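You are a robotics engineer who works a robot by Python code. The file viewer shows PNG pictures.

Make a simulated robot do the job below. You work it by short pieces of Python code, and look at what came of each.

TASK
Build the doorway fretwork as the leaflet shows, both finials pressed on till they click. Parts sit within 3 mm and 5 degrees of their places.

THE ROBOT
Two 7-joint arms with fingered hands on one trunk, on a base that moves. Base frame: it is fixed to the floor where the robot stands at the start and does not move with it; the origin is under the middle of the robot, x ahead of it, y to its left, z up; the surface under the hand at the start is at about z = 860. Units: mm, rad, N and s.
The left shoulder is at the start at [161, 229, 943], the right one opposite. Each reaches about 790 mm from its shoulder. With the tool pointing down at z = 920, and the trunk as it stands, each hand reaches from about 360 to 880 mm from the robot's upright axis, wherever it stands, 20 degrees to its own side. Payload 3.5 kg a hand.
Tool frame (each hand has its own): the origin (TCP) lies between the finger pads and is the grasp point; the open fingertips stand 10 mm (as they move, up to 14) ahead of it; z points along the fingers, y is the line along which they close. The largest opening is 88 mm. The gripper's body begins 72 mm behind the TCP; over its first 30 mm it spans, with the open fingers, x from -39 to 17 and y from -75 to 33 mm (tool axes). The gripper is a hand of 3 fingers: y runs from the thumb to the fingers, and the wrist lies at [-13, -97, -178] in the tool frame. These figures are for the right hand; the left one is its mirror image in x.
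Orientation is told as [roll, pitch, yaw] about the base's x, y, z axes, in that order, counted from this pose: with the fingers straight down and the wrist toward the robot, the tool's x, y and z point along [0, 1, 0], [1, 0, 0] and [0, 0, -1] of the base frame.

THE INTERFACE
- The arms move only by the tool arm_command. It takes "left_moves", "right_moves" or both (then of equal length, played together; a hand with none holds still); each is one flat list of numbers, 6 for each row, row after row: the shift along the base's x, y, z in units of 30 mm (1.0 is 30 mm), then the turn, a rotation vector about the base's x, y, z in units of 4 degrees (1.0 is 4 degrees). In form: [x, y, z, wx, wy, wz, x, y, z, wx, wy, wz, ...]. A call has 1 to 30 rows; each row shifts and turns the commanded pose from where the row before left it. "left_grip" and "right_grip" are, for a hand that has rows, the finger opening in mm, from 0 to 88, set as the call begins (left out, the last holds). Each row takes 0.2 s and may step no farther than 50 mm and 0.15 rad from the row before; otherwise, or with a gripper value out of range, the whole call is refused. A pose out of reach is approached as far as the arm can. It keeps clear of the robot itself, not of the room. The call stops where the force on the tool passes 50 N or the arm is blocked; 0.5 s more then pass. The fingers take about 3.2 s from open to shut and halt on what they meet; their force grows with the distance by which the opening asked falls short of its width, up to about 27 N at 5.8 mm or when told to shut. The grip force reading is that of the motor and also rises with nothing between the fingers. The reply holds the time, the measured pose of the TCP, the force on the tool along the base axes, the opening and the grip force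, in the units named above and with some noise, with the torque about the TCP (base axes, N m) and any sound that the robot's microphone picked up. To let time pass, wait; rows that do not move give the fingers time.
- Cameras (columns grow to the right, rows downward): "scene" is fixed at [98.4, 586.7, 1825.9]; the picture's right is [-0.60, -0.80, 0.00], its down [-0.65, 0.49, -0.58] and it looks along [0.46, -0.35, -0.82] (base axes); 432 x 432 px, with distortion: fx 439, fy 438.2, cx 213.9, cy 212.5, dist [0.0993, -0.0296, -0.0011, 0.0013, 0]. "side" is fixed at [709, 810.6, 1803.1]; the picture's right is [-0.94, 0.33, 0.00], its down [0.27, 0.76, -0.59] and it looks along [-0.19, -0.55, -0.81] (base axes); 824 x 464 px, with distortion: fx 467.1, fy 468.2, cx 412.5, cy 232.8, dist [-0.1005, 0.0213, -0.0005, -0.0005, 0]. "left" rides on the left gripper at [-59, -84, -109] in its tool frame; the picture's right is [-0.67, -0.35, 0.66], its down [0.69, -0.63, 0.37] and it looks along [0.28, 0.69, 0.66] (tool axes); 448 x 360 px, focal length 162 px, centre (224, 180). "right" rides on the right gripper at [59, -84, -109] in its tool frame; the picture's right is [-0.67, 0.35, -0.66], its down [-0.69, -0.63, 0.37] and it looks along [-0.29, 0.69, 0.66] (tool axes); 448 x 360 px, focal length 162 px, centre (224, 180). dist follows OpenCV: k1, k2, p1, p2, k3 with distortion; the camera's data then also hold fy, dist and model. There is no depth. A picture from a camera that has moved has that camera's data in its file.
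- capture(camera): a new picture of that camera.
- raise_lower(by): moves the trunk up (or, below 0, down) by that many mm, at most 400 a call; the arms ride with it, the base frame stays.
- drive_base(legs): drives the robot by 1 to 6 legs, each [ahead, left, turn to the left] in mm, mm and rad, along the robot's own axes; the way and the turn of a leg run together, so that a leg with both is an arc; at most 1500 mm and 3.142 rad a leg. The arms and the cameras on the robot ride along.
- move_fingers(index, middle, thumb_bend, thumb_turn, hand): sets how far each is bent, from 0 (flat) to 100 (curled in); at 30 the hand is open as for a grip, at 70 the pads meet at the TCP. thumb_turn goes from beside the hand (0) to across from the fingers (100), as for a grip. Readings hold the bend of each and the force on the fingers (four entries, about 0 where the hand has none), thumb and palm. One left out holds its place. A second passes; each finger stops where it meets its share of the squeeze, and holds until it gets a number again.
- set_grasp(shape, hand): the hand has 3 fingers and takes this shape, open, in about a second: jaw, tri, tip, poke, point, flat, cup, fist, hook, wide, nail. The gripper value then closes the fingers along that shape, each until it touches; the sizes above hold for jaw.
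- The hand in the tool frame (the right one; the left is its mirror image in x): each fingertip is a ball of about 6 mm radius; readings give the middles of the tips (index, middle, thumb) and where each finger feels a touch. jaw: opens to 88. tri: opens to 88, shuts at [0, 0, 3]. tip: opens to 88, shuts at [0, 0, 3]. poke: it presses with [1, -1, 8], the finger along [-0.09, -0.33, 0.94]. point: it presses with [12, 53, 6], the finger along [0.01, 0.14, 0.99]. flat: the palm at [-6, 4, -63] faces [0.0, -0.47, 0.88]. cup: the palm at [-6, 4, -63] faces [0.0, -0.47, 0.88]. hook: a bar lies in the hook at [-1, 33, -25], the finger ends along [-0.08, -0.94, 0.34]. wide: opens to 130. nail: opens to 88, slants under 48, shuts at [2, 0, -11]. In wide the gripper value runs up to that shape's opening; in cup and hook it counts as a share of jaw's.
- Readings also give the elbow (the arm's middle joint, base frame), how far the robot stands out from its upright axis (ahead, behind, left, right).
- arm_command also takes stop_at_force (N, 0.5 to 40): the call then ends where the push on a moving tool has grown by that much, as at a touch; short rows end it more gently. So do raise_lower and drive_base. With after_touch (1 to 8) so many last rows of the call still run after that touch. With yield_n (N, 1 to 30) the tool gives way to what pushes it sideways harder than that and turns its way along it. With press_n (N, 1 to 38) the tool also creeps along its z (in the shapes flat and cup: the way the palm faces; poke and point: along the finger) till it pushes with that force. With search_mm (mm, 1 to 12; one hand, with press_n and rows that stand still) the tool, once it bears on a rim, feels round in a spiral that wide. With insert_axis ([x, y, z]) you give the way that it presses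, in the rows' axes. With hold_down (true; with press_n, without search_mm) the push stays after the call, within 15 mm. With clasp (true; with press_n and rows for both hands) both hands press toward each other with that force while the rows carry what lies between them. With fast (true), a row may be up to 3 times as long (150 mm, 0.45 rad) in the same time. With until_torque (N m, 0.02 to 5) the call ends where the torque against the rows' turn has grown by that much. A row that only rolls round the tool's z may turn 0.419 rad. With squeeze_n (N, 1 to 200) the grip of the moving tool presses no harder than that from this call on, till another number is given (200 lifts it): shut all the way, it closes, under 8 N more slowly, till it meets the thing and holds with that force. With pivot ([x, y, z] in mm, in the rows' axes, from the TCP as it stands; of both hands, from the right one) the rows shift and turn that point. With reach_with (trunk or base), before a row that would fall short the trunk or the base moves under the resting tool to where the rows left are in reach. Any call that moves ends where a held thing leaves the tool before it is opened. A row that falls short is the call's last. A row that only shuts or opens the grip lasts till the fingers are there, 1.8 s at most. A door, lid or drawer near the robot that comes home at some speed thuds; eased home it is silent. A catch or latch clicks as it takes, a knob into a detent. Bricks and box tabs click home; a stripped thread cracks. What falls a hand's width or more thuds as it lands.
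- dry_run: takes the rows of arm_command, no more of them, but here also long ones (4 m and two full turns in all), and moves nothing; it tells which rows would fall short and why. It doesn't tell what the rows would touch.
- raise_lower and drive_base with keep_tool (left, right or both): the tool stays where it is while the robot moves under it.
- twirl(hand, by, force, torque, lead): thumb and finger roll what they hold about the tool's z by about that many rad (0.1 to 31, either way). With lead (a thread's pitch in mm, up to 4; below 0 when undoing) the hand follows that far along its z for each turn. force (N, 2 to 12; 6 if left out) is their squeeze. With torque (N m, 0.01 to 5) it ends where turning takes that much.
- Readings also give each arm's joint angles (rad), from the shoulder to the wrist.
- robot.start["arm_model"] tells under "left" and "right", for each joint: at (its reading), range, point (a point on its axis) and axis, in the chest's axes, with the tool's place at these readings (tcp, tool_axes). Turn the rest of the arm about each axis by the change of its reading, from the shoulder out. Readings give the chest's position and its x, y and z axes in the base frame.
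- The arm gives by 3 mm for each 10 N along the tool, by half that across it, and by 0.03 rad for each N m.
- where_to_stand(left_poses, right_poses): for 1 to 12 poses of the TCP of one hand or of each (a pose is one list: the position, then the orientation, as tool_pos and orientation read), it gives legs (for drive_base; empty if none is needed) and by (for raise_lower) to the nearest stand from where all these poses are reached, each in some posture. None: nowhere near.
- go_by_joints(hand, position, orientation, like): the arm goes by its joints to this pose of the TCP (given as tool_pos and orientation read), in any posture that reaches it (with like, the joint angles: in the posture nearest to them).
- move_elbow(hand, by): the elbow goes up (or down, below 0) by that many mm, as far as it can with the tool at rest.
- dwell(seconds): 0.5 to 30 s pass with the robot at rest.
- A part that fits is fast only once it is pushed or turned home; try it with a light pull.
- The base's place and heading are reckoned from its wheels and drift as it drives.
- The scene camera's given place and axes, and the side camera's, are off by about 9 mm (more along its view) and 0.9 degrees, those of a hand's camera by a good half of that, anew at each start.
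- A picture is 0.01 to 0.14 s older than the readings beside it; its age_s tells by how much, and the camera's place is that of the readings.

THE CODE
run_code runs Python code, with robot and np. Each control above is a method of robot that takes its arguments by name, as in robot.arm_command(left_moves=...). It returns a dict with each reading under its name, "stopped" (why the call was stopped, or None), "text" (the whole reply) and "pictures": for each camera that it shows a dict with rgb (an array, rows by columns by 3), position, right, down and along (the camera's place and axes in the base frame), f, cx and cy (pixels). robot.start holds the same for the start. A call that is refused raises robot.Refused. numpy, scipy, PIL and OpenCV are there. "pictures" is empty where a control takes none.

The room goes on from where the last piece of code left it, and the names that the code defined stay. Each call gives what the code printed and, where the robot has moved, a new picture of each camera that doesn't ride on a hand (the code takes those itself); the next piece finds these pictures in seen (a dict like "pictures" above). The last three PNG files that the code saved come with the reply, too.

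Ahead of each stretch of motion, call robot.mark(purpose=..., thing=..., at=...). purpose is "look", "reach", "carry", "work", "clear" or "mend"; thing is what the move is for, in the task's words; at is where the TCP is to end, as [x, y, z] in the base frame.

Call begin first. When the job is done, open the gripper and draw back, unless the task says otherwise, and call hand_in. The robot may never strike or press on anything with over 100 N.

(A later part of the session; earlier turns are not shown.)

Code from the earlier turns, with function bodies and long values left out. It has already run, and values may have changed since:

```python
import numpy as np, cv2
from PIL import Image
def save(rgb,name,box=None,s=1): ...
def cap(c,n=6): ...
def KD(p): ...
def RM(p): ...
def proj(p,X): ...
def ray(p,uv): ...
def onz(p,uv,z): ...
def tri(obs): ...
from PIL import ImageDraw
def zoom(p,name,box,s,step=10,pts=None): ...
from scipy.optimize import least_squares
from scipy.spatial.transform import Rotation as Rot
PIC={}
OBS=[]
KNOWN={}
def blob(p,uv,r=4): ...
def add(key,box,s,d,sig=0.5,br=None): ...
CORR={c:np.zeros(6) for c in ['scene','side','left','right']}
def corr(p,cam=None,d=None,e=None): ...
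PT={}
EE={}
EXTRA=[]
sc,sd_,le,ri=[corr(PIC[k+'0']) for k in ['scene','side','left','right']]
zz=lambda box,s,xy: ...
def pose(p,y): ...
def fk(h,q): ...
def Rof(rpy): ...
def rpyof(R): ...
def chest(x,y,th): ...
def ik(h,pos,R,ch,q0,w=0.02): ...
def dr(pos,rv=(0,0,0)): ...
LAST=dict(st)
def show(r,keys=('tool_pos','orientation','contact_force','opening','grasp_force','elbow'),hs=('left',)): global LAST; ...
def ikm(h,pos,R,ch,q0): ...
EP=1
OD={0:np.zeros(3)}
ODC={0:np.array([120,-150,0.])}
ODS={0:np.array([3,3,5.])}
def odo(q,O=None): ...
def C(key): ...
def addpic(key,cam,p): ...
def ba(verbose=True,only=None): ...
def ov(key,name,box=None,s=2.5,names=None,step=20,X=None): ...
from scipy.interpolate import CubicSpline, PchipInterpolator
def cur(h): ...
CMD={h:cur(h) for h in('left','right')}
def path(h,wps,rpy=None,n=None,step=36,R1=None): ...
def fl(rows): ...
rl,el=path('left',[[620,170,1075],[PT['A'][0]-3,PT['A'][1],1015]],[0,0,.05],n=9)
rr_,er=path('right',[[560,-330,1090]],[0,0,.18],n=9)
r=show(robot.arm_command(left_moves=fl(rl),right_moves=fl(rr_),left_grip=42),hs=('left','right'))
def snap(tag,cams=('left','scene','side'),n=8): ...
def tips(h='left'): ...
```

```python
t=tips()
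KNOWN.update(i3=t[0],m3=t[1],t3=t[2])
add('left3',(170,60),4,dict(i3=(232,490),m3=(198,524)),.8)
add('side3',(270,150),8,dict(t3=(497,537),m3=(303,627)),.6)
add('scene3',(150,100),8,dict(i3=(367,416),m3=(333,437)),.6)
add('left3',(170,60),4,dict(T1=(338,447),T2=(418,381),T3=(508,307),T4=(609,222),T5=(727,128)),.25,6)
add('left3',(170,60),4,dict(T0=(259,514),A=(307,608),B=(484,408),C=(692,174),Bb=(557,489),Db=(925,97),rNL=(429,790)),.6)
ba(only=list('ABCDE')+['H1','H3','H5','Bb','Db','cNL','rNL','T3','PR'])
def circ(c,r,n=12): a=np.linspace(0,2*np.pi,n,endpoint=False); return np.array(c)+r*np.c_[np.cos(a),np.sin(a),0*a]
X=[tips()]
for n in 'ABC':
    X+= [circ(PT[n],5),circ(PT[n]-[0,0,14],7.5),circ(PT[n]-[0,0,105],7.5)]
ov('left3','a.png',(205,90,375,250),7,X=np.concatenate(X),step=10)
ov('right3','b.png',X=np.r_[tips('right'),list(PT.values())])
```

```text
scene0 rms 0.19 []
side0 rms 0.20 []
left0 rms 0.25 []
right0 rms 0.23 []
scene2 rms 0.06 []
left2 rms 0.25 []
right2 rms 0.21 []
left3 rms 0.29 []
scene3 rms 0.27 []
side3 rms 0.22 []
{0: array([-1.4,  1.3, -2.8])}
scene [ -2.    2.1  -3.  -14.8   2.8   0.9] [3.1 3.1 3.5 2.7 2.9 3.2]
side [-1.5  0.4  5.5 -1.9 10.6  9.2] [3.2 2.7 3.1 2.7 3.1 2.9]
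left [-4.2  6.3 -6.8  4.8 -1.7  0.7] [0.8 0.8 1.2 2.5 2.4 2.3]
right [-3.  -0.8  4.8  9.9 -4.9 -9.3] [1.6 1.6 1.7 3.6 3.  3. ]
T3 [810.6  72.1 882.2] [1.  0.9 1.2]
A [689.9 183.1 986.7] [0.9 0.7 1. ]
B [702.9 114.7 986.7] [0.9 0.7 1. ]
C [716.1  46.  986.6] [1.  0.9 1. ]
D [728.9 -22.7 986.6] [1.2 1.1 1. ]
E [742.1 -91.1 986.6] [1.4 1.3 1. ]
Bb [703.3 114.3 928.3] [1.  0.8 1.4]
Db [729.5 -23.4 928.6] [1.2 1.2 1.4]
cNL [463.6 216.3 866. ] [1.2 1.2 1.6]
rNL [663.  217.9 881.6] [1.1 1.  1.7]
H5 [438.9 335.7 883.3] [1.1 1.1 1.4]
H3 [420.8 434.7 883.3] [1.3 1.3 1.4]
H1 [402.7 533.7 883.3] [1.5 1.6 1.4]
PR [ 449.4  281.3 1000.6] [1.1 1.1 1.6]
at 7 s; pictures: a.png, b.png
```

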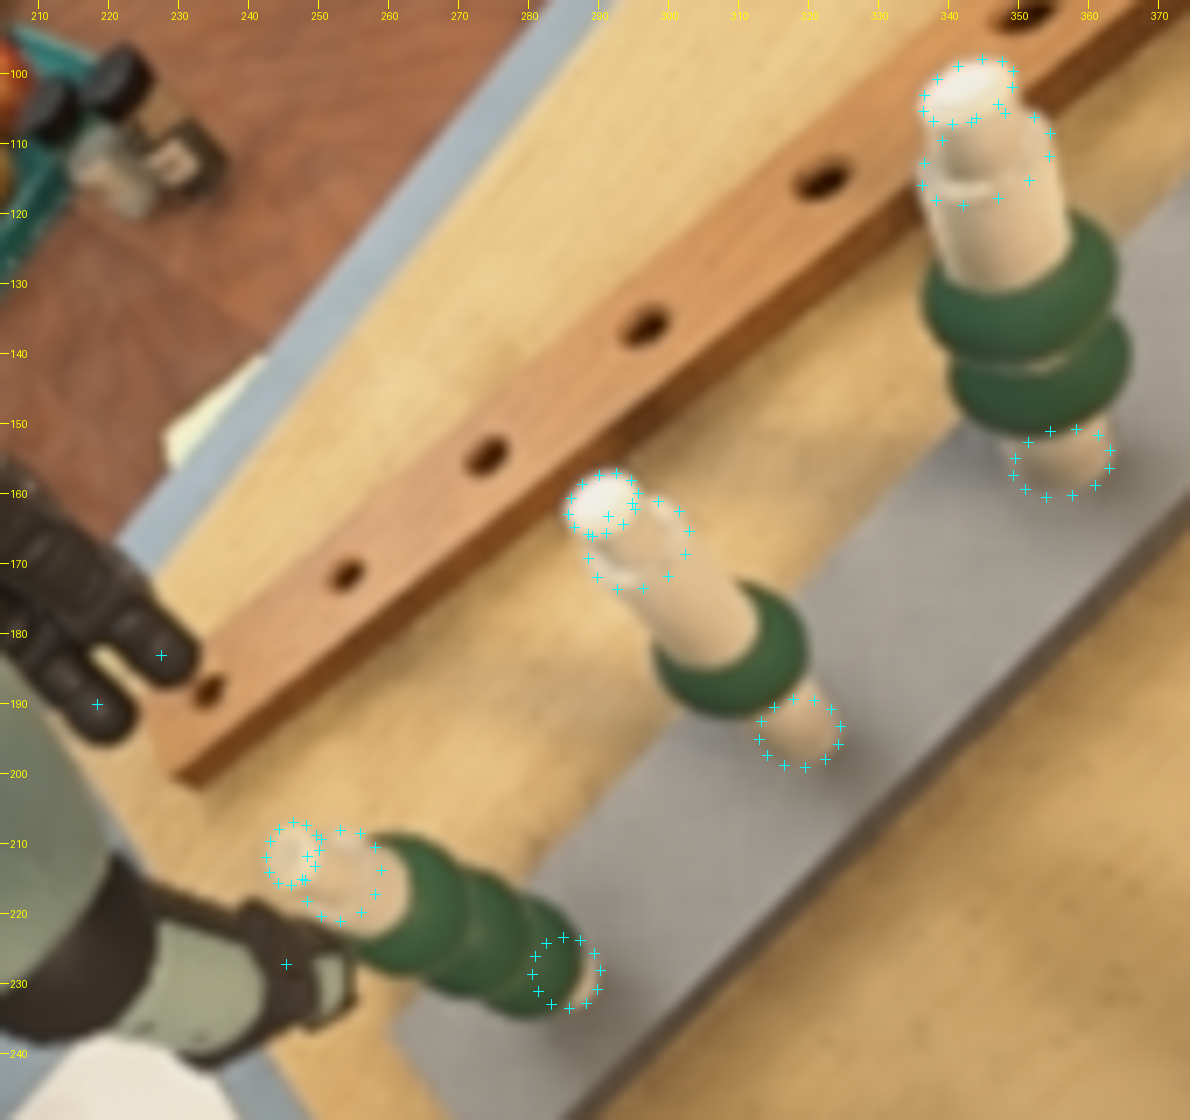

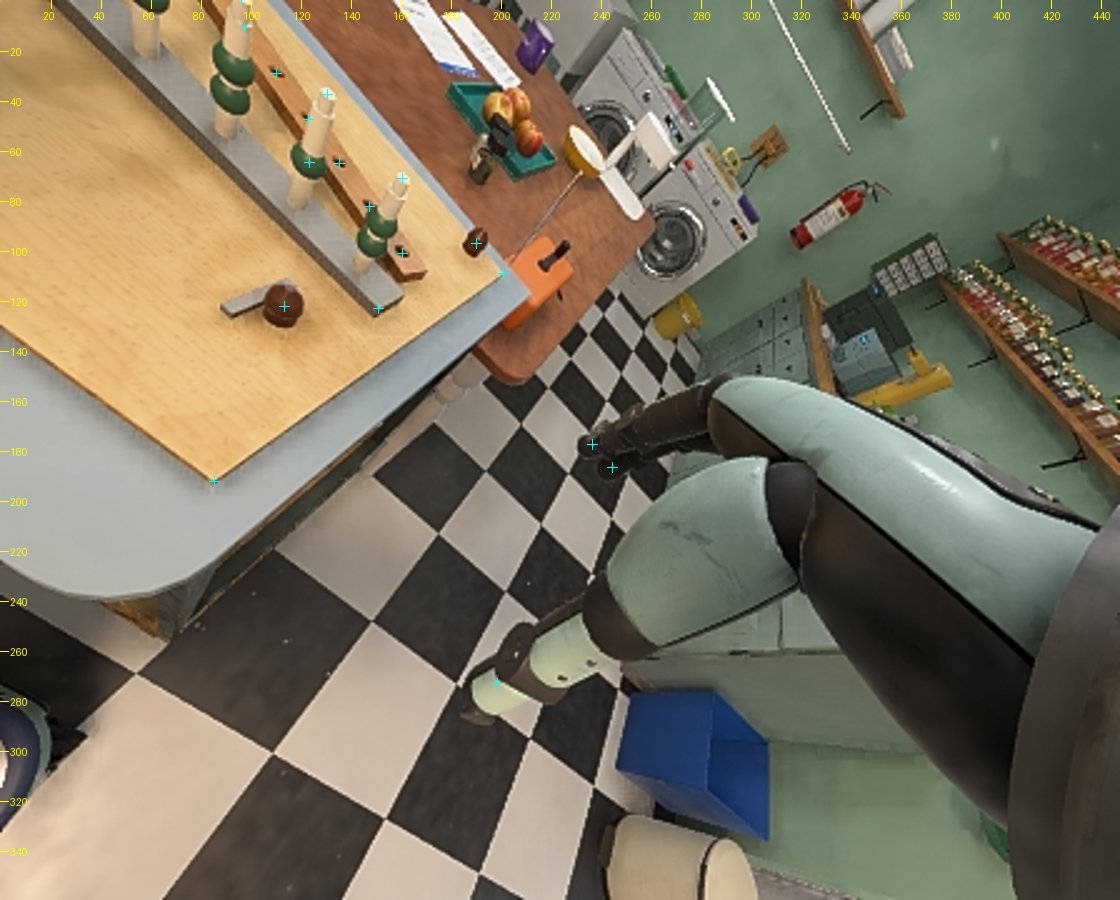

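```python
def go(h,wps,rpy=None,grip=None,n=None,step=36,dry=False,R1=None,**kw):
    CMD[h]=cur(h)
    rows,e=path(h,wps,rpy,n,step,R1); a={h+'_moves':fl(rows)}
    t=robot.dry_run(**a)['text']
    if dry or not t.startswith('every row'):
        print('DRY',len(rows),t); 
        if dry: return
        raise RuntimeError('not in reach')
    if grip is not None: a[h+'_grip']=grip
    r=show(robot.arm_command(**a,**kw),hs=(h,)); print('  aim',e[0],'err',np.array(r[h+'_tool_pos'])-e[0]); return r
def hold(h,grip=None,n=1,**kw):
    a={h+'_moves':[0.]*(6*n)}
    if grip is not None: a[h+'_grip']=grip
    return show(robot.arm_command(**a,**kw),keys=('tool_pos','orientation','contact_force','opening','grasp_force','fingertips','finger forces'),hs=(h,))
OFF=np.array([1.4,0.8,0])
def gpos(n,yaw,z): p=PT[n]-Rof([0,0,yaw])@OFF; p[2]=z; return p
g=gpos('A',.05,969)
robot.mark(purpose='reach',thing='three-bead spindle',at=fl(g))
r=go('left',[g],[0,0,.05],grip=30,n=4)
snap('4',('left',))
ov('left4','a.png',(170,120,370,290),6,X=np.r_[tips(),circ(PT['A'],5),circ(PT['A']-[0,0,105],7.5)],step=10)
```

```text
t 8.6 stopped: None
left {'tool_pos': [688.7, 181.3, 968.9], 'orientation': [0.004, -0.006, 0.046], 'contact_force': [0.8, -0.2, -0.1], 'opening': 28.4, 'grasp_force': 0.0, 'elbow': [342.9, 338.2, 1163.9]}
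  > left joints allow a turn about the tool's z of: [1.92, -1.92]
  aim [689.2 181.6 969. ] err [-0.5 -0.3 -0.1]
at 9 s; pictures: scene, side, a.png
```

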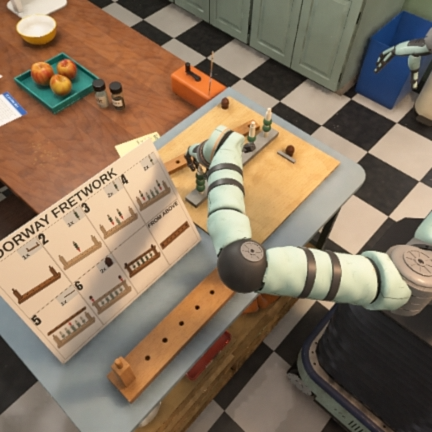

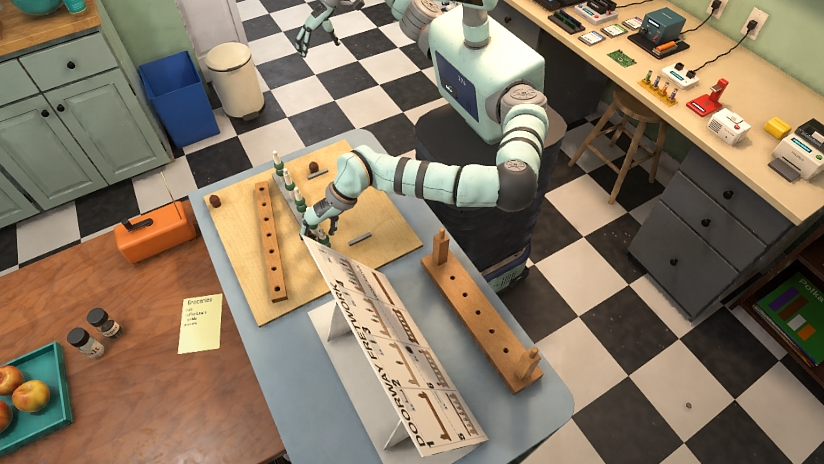

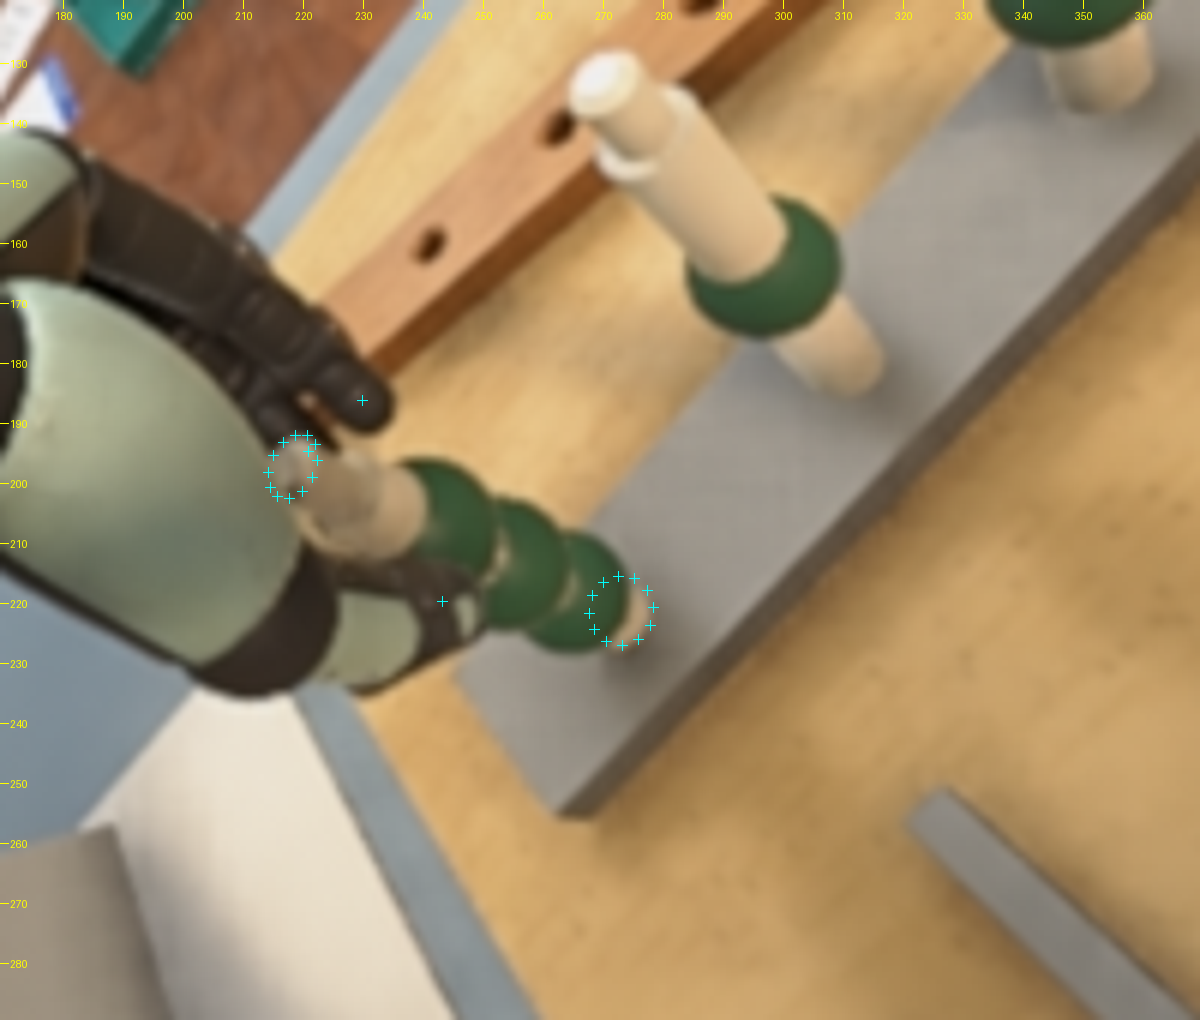

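```python
r=hold('left',grip=0,n=1,squeeze_n=15)
print(r['text'])
snap('5',('left',))
ov('left5','a.png',(170,120,370,290),6,X=np.r_[tips(),circ(PT['A'],5),circ(PT['A']-[0,0,105],7.5)],step=10)
```

```text
t 10.2 stopped: None
left {'tool_pos': [689.2, 181.6, 969.8], 'orientation': [0.005, -0.007, 0.046], 'contact_force': [0.6, 0.4, 0.7], 'opening': 8.4, 'grasp_force': 9.7, 'fingertips': [[-4.5, 7.1, 3.8], [10.1, 10.2, 4.5], [0.4, -12.3, 1.7]], 'finger forces': [5.1, 6.0, 0.1, 0.0, 8.3, 0.0]}
  > left joints allow a turn about the tool's z of: [1.92, -1.92]
time_s: 10.2
left_tool_pos: [689.2, 181.6, 969.8]
left_orientation: [0.005, -0.007, 0.046]
left_contact_force: [0.6, 0.4, 0.7]
left_mean force: [0.45, 0.2, 0.45]
left_wrist_torque: [0.08, -0.04, -0.01]
left_opening: 8.4
left_grasp_force: 9.7
left_shape: jaw
left_bend: [70.0, 66.0, 64.0, 100.0]
left_finger forces: [5.1, 6.0, 0.1, 0.0, 8.3, 0.0]
left_fingertips: [[-4.5, 7.1, 3.8], [10.1, 10.2, 4.5], [0.4, -12.3, 1.7]]
left_touch: [[-1.7, 5.2, 3.9], [7.1, 8.0, 9.3], [1.5, -8.2, 2.7]]
left_joint angles: [1.813, 1.271, -1.452, 1.723, 1.655, -1.192, 1.173]
left_elbow: [342.9, 338.2, 1163.9]
right_tool_pos: [557.9, -330.6, 1091.9]
right_orientation: [-0.001, 0.003, 0.18]
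right_contact_force: [0.6, 0.0, 0.5]
right_mean force: [0.1, -0.07, 0.27]
right_wrist_torque: [-0.01, -0.02, 0.0]
right_opening: 87.4
right_grasp_force: 0.1
right_shape: jaw
right_bend: [30.0, 30.0, 30.0, 97.0]
right_finger forces: [0.1, 0.0, 0.0, 0.1, 0.0, 0.0]
right_fingertips: [[5.4, 49.2, 1.8], [-9.3, 49.9, 3.2], [-0.3, -50.0, 0.7]]
right_joint angles: [2.231, 1.815, -1.353, 2.396, -1.988, 1.71, -2.562]
right_elbow: [361.8, -622.7, 1210.5]
left joints allow a turn about the tool's z of: [1.92, -1.92]
trunk travel left (down, up): [-164.0, 290.0]
robot x, y, heading: [120.3, -150.6, 0.175]
stands out: [666.0, 262.0, 513.0, 576.0]
chest position: [157.5, -144.1, 1081.9]
chest axes: [[0.9588, 0.1737, -0.2247], [-0.1782, 0.984, 0.0002], [0.2211, 0.0398, 0.9744]]
at 10 s; pictures: scene, side, a.png
```

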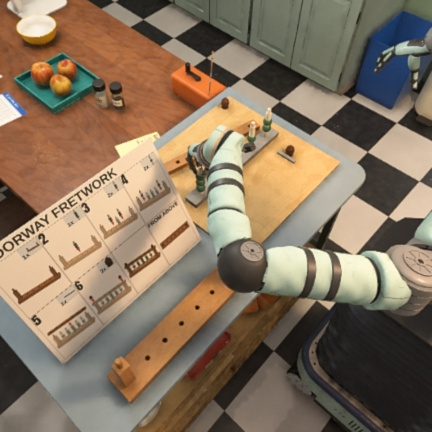

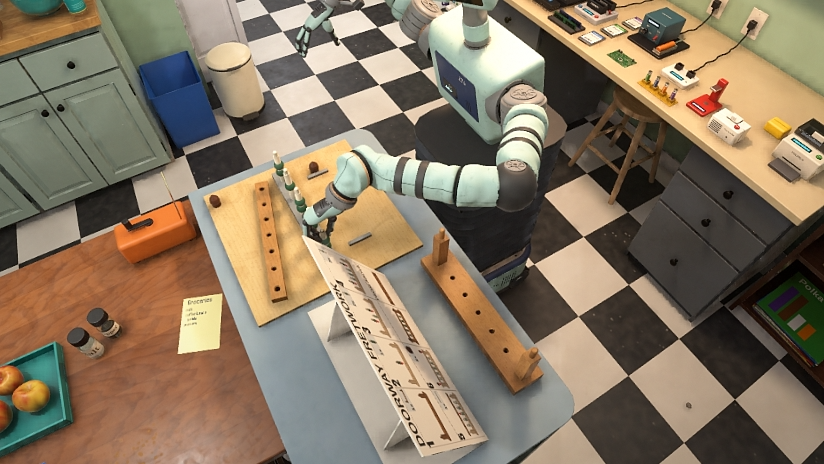

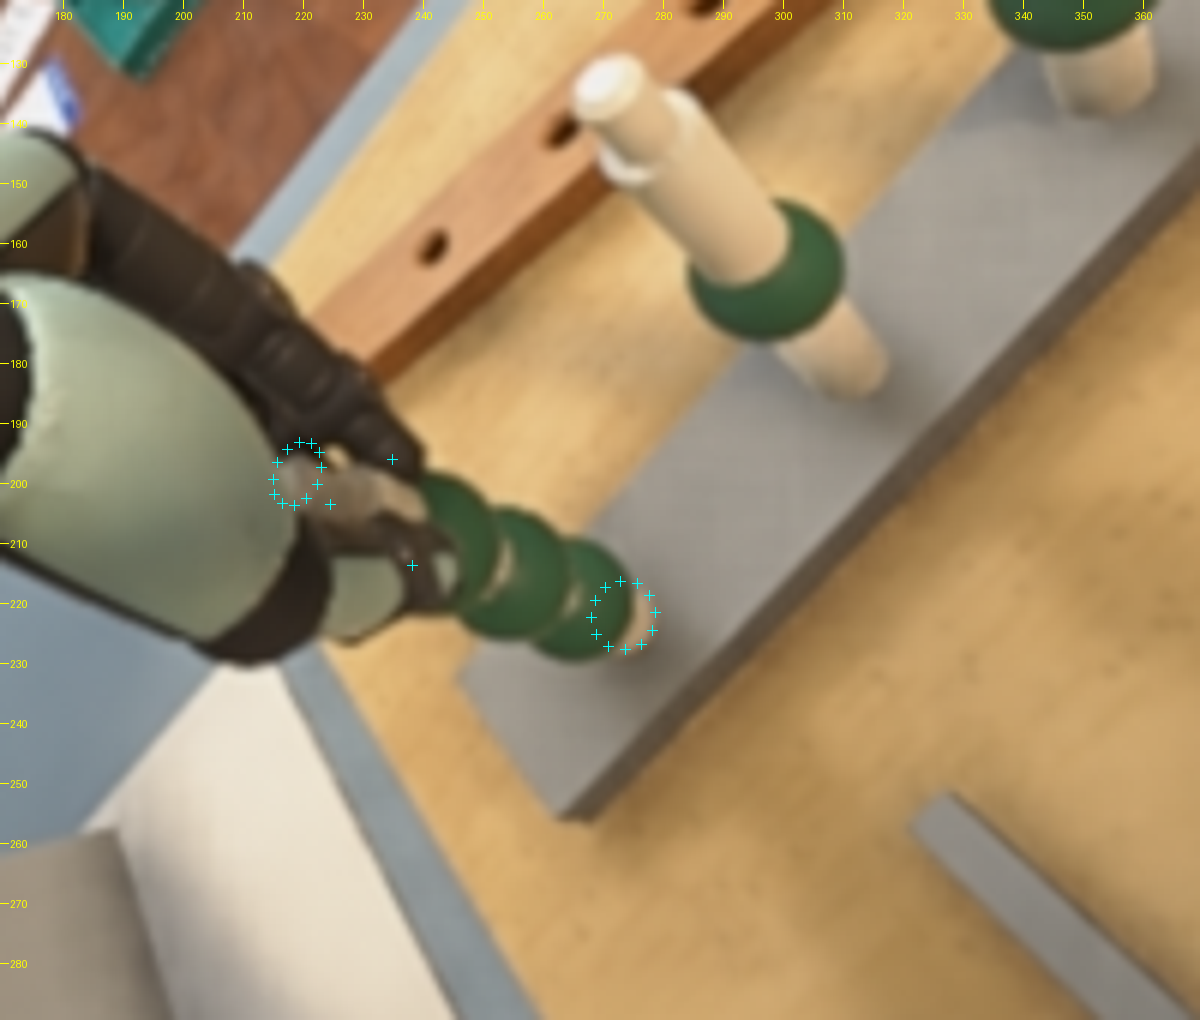

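```python
robot.mark(purpose='carry',thing='three-bead spindle',at=fl(gpos('H3',.1,971)))
p,_=cur('left')
r=go('left',[p+[0,0,36]],n=4)
print(r['left_fingertips'],r['left_finger forces'],r['left_touch'])
snap('6',('left','scene','side'))
dp=cur('left')[0]-p
X=np.r_[circ(PT['A']+dp,5),circ(PT['A']+dp-[0,0,105],7.5),circ(PT['A']+dp-[0,0,117],5)]
ov('left6','a.png',(195,170,295,250),10,X=X,step=10)
X=[PT['A']+dp-[0,0,z] for z in (0,58.4,105,117)]
ov('scene6','b.png',(170,140,230,210),14,X=X,step=10)
ov('side6','c.png',(290,200,350,270),14,X=X,step=10)
```

```text
t 11.3 stopped: None
left {'tool_pos': [689.0, 181.0, 1003.8], 'orientation': [0.003, -0.004, 0.045], 'contact_force': [-0.5, -0.4, 0.7], 'opening': 7.7, 'grasp_force': 10.3, 'elbow': [341.1, 335.0, 1179.2]}
  > left joints allow a turn about the tool's z of: [1.745, -1.92]
  aim [ 689.2  181.6 1005.8] err [-0.2 -0.6 -2. ]
[[-4.5, 7.1, 3.8], [10.0, 9.1, 3.0], [0.4, -12.3, 1.7]] [5.1, 4.1, 0.0, 0.0, 8.0, 0.1] [[-1.4, 3.8, 2.7], [7.3, 6.7, 5.0], [0.7, -8.1, 2.5]]
at 11 s; pictures: scene, side, a.png, b.png, c.png
```

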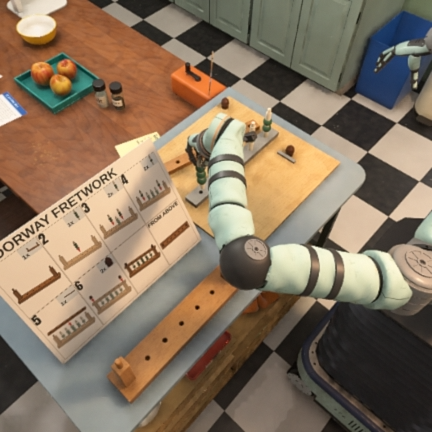

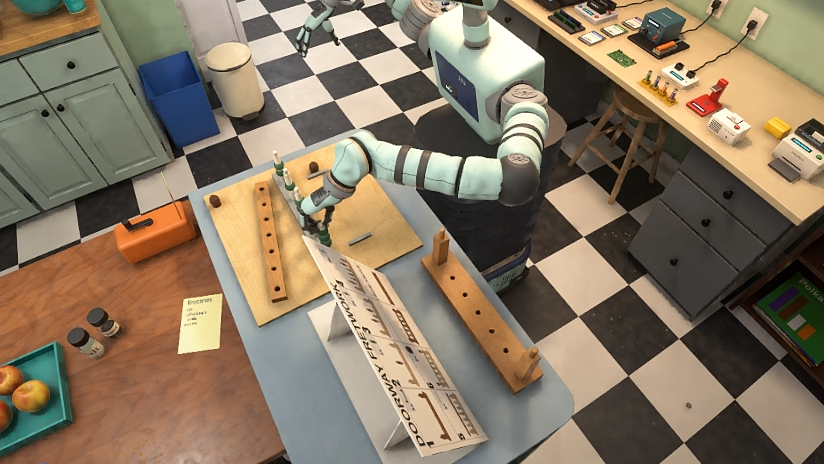

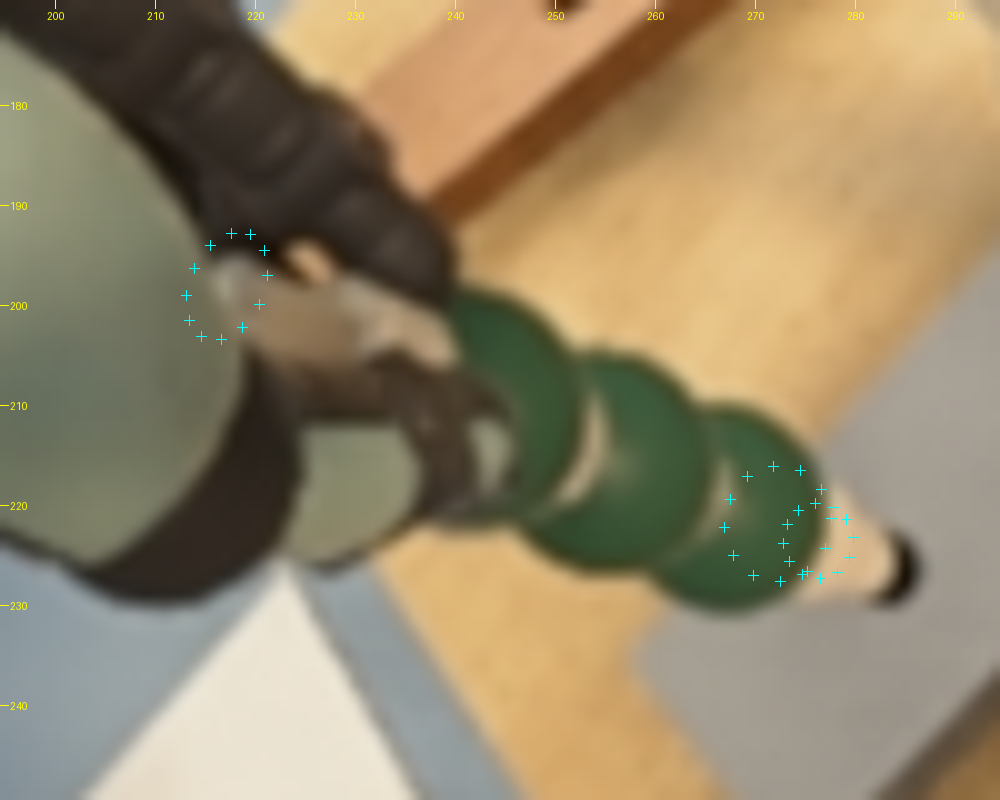

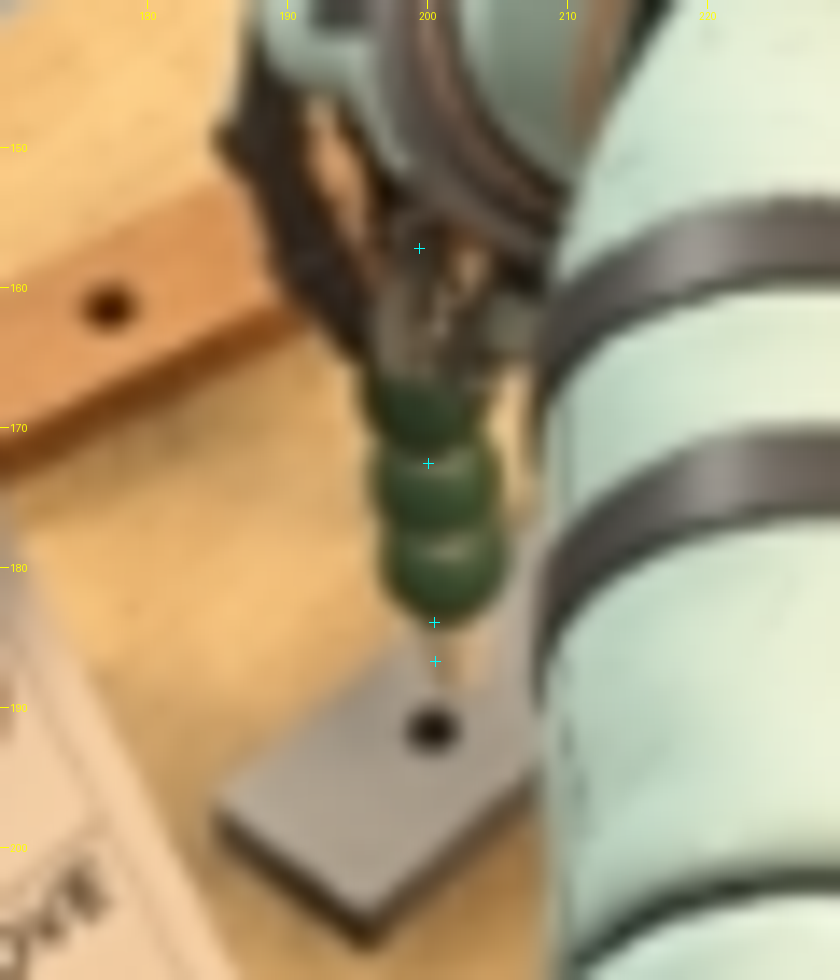

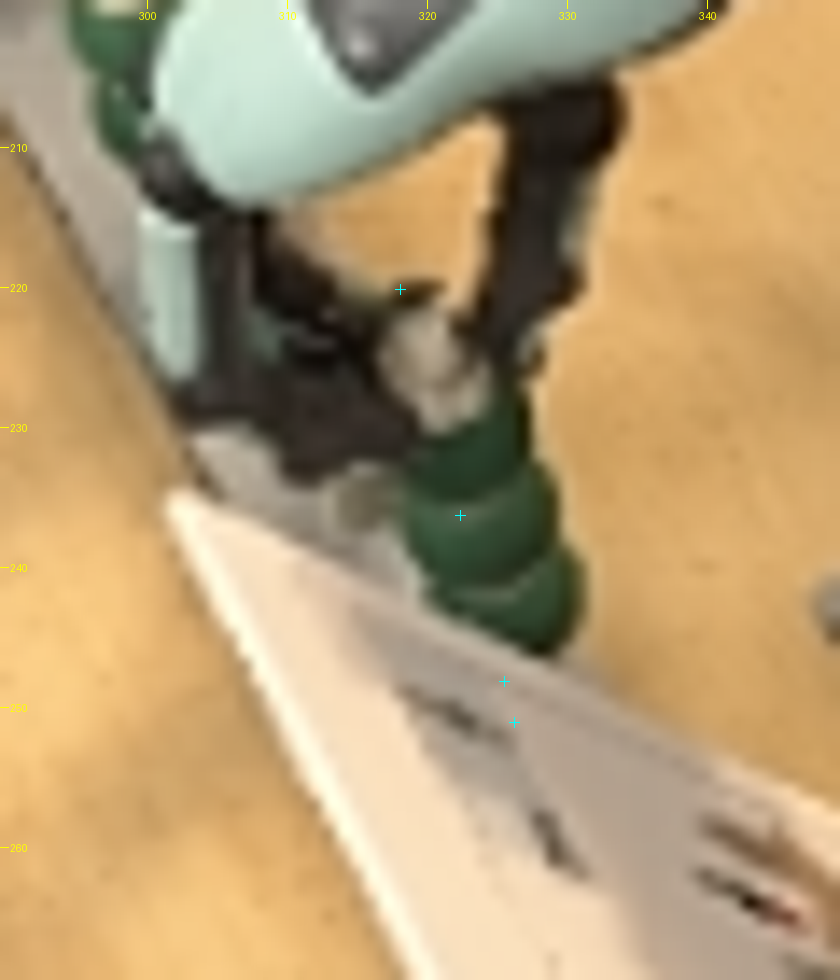

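```python
from scipy.ndimage import map_coordinates
def samp(rgb,uv): return np.stack([map_coordinates(rgb[...,c],[uv[...,1],uv[...,0]],order=1,mode='nearest') for c in range(3)],-1)
SH=dict(rb=12.5,sp=22.,rs=7.5,hs=46.,rt=5.,ht=58.5)
def axis_of(x): a=np.array([x[3]/100,x[4]/100,1.]); return a/np.linalg.norm(a)
def sil(q,x,nb,sh):
    c=x[:3]; a=axis_of(x); o=q['position']; P_=[];N_=[];kind=[]
    bs=[(i-(nb-1)/2)*sh['sp'] for i in range(nb)]
    for s in bs:
        cc=c+a*s; v=cc-o; d=np.linalg.norm(v); v/=d; e1=np.cross(v,[0,0,1.]); e1/=np.linalg.norm(e1); e2=np.cross(v,e1)
        t=np.linspace(0,2*np.pi,36,endpoint=False); n=np.outer(np.cos(t),e1)+np.outer(np.sin(t),e2)
        P_.append(cc+n*sh['rb']/np.sqrt(1-(sh['rb']/d)**2)); N_.append(n); kind+=[0]*36
    for r_,ss in ((sh['rs'],np.arange(-44,45,2.5)),(sh['rt'],np.r_[np.arange(-57,-47,2.5),np.arange(49,58,2.5)])):
        e1=np.cross(c-o,a); e1/=np.linalg.norm(e1)
        for sg in(-1,1):
            P_.append(c+np.outer(ss,a)+sg*r_*e1); N_.append(np.tile(sg*e1,(len(ss),1))); kind+=[1]*len(ss)
    P_=np.concatenate(P_);N_=np.concatenate(N_);kind=np.array(kind)
    D=P_+N_*2.0-o; D/=np.linalg.norm(D,axis=1)[:,None]; ok=np.ones(len(D),bool)
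    for s,r_ in [(s,sh['rb']) for s in bs]+[(s,sh['rs']) for s in np.arange(-44,45,4)]:
        ok&=np.linalg.norm(np.cross(D,c+a*s-o),axis=1)>r_+1.5
    return P_,N_,kind,ok
def edges(q,P_,N_,kind,ok,w):
    uv=proj(q,P_); n=proj(q,P_+N_*.5)-uv; n/=np.linalg.norm(n,axis=1)[:,None]
    s=np.arange(-w-2,w+2.01,.25); pr=samp(q['rgb'],uv[:,None]+n[:,None]*s[None,:,None]); out=[]
    for i in np.where(ok)[0]:
        if not(3<uv[i,0]<q['rgb'].shape[1]-4 and 3<uv[i,1]<q['rgb'].shape[0]-4): continue
        g=np.linalg.norm(pr[i,4:]-pr[i,:-4],axis=1); sg=s[2:-2]; g2=np.where(np.abs(sg)<=w,g,0); j=g2.argmax()
        if g[j]<10 or abs(sg[j])>=w: continue
        ci=pr[i,max(j+2-6,0)]; co=pr[i,min(j+2+6,len(s)-1)]
        if kind[i]==0 and not(ci[1]>ci[0]*1.08 and ci[1]<135 and co[0]>95 and co.sum()>ci.sum()+80): continue
        if kind[i]==1 and not(ci[0]>150 and ci[2]>100 and ci[0]>ci[1] and co[0]>95 and ci.sum()>co.sum()): continue
        m=(np.abs(sg-sg[j])<=1); ww=np.clip(g[m]-.6*g[j],0,None); e=(ww*sg[m]).sum()/ww.sum()
        out.append((i,uv[i]+n[i]*e,n[i]))
    return out
def fitsp(keys,x0,nb,free=(),name=None,ws=(3,2,1.5,1.5),prior=(8,8,8,8,8)):
    qs=[C(k) for k in keys]; x00=np.array(x0,float); x=np.r_[x00,[SH[k] for k in free]]
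    def sh(x): d=dict(SH); d.update(zip(free,x[5:])); return d
    for w in ws:
        E=[edges(q,*sil(q,x,nb,sh(x)),w) for q in qs]
        def f(x):
            r=[(x[:5]-x00)/np.array(prior)*.3]
            for q,e in zip(qs,E):
                if not e: continue
                uv=proj(q,sil(q,x,nb,sh(x))[0][[a[0] for a in e]])
                r.append(((uv-np.array([a[1] for a in e]))*np.array([a[2] for a in e])).sum(1))
            return np.concatenate(r)
        s=least_squares(f,x,loss='cauchy',f_scale=.4*w/1.5); x=s.x
    sd=np.sqrt(np.diag(np.linalg.inv(s.jac.T@s.jac)))*.5
    print('fit',np.round(x,2).tolist(),'sd',sd,'n',[len(e) for e in E],'rms %.2f'%np.sqrt(np.mean(s.fun**2)),'foot',x[:3]-axis_of(x)*SH['ht'])
    if name:
        ims=[]
        for q,e in zip(qs,E):
            P_,_,_,ok=sil(q,x,nb,sh(x)); uv=proj(q,np.r_[P_[ok],circ(x[:3]-axis_of(x)*SH['ht'],5)]); m=(uv.min(0)+uv.max(0))/2; hw=int((uv.max(0)-uv.min(0)).max()/2+12)
            b=(int(m[0])-hw,int(m[1])-hw,int(m[0])+hw,int(m[1])+hw); sc_=520/(2*hw)
            im=Image.fromarray(q['rgb'].clip(0,255).astype(np.uint8)).crop(b).resize((520,520),Image.BICUBIC); d=ImageDraw.Draw(im)
            for u,v in (uv-b[:2]+.5)*sc_: d.ellipse([u-1,v-1,u+1,v+1],fill=(255,0,255))
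            ims.append(np.array(im))
        Image.fromarray(np.hstack(ims)).save(name)
    return x
SP={}
for n,nb in zip('ABCDE',(3,1,2,1,2)):
    ks=['left0','left2','right0','right2','scene0','side0']+(['left3'] if n!='E' else [])+(['right3'] if n in 'CDE' else [])
    SP[n]=fitsp(ks[::-1],np.r_[PT[n][:2],928.3,0,0],nb,free=('rb','rs')+(('sp',) if nb>1 else ()),ws=(2,1.5))
    print(PT[n])
x=fitsp(['left6','scene6','side6'],np.r_[PT['A'][:2]-[2,0],928.3+30,0,0],3,name='a.png')
```

```text
fit [690.47, 183.62, 927.31, -0.46, -1.18, 12.5, 7.27, 24.26] sd [0.2 0.2 0.4 0.6 0.5 0.1 0.3 0.4] n [41, 24, 10, 67, 55, 41, 33] rms 0.34 foot [690.7 184.3 868.8]
[689.9 183.1 986.7]
fit [703.5, 114.48, 927.52, -0.51, 0.11, 12.38, 7.35] sd [0.2 0.1 0.5 0.7 0.3 0.1 0.1] n [31, 39, 16, 62, 48, 32, 37] rms 0.43 foot [703.8 114.4 869. ]
[702.9 114.7 986.7]
fit [716.38, 45.84, 928.88, 0.27, 0.13, 12.43, 7.67, 23.83] sd [0.1 0.1 0.4 0.4 0.3 0.1 0.1 0.8] n [55, 52, 42, 33, 44, 36, 39, 42] rms 0.36 foot [716.2  45.8 870.4]
[716.1  46.  986.6]
fit [729.66, -22.87, 928.61, -0.59, 0.93, 12.52, 7.72] sd [0.1 0.1 0.4 0.6 0.4 0.1 0.1] n [49, 52, 38, 46, 20, 30, 49, 32] rms 0.43 foot [730.  -23.4 870.1]
[728.9 -22.7 986.6]
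fit [742.92, -91.99, 927.19, -0.84, 0.17, 12.21, 7.87, 23.68] sd [0.2 0.2 0.4 0.9 0.6 0.1 0.2 0.8] n [29, 32, 23, 27, 39, 43, 45] rms 0.30 foot [743.4 -92.1 868.7]
[742.1 -91.1 986.6]
fit [686.9, 182.38, 960.55, 5.63, 6.55] sd [0.3 0.2 0.7 1.4 1.4] n [33, 16, 32] rms 0.35 foot [683.6 178.6 902.3]
at 11 s; pictures: a.png
```

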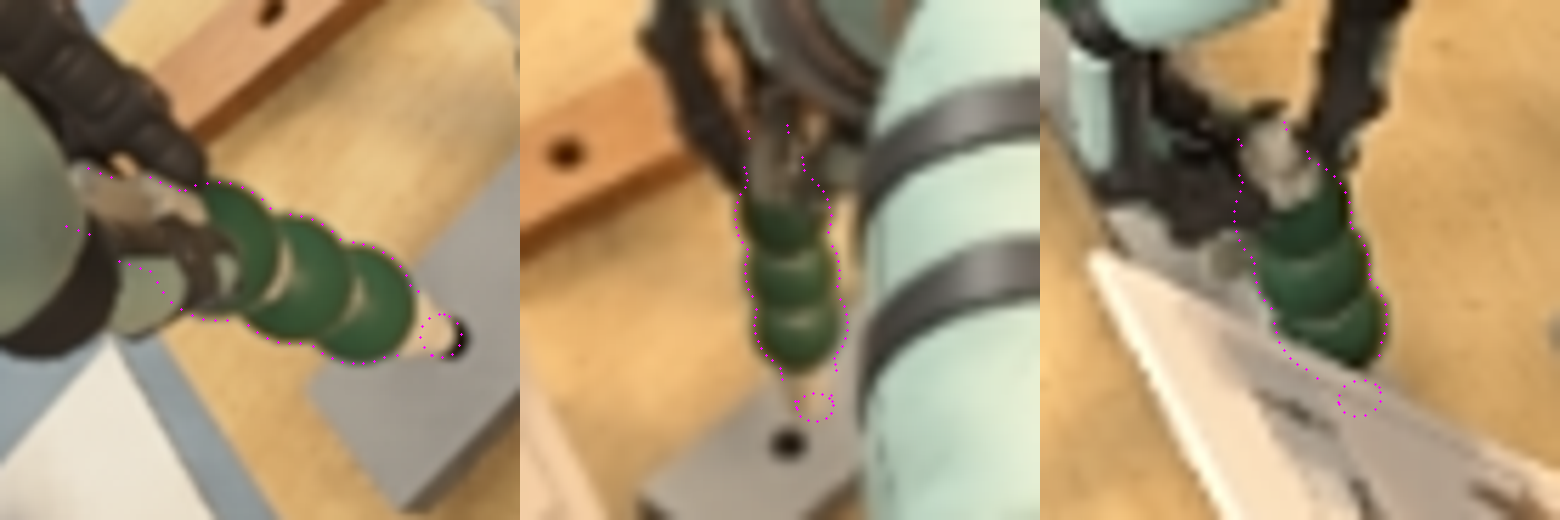

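```python
SH['sp']=24.
x=fitsp(['left6','scene6','side6'],np.r_[x[:3],2,2],3)
def inhand(x,h='left'):
    p,R=cur(h); a=axis_of(x); return R.T@(x[:3]-a*SH['ht']-p),R.T@a
def upright(at,yaw):
    R=Rof([0,0,yaw]); a=R@at; v=np.cross(a,[0,0,1.]); return Rot.from_rotvec(v/np.linalg.norm(v)*np.arcsin(np.linalg.norm(v))).as_matrix()@R
ft,at=inhand(x); print(ft,at*100)
R1=upright(at,.15); tg=PT['H3']+[0,0,12]-R1@ft; print(tg,rpyof(R1)*57.3)
robot.mark(purpose='carry',thing='three-bead spindle',at=fl(tg-[0,0,24]))
r=go('left',[[585,200,1018],[518,285,1022],[480,385,1015],tg],R1=R1)
print(r['left_joint angles'],r['left_fingertips'],r['chest position'])
snap('7')
p,R=cur('left'); a=R@at
x=fitsp(['left7','scene7','side7'],np.r_[p+R@ft+a*SH['ht'],a[:2]*100],3,name='a.png')
ov('left7','b.png',(170,100,400,330),5,names=['H1','H2','H3','H4','H5','PR'],step=10)
```

```text
fit [686.9, 182.36, 961.05, 3.31, 4.76] sd [0.2 0.2 0.6 1.1 0.8] n [35, 18, 29] rms 0.28 foot [685.  179.6 902.6]
[ -1.5  -4.5 101.1] [  4.9   3.9 -99.8]
[421.8 431.4 996.5] [ 2.8 -2.2  8.5]
t 14.5 stopped: None
left {'tool_pos': [420.6, 431.5, 997.3], 'orientation': [0.052, -0.03, 0.148], 'contact_force': [0.3, -0.4, 0.4], 'opening': 7.8, 'grasp_force': 11.0, 'elbow': [38.9, 353.4, 1174.6]}
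  > left joints allow a turn about the tool's z of: [1.047, -1.571]
  aim [421.8 431.4 996.5] err [-1.2  0.1  0.8]
[1.803, 2.332, -1.602, 2.023, 2.051, -1.014, 0.302] [[-4.5, 7.1, 3.8], [10.0, 9.1, 3.0], [-0.4, -11.2, 2.7]] [157.0, -142.7, 1082.5]
fit [417.77, 435.69, 956.88, 5.7, -1.44] sd [0.5 0.4 0.9 1.6 1.1] n [39, 1, 21] rms 0.57 foot [414.4 436.5 898.5]
at 14 s; pictures: scene, side, a.png, b.png
```

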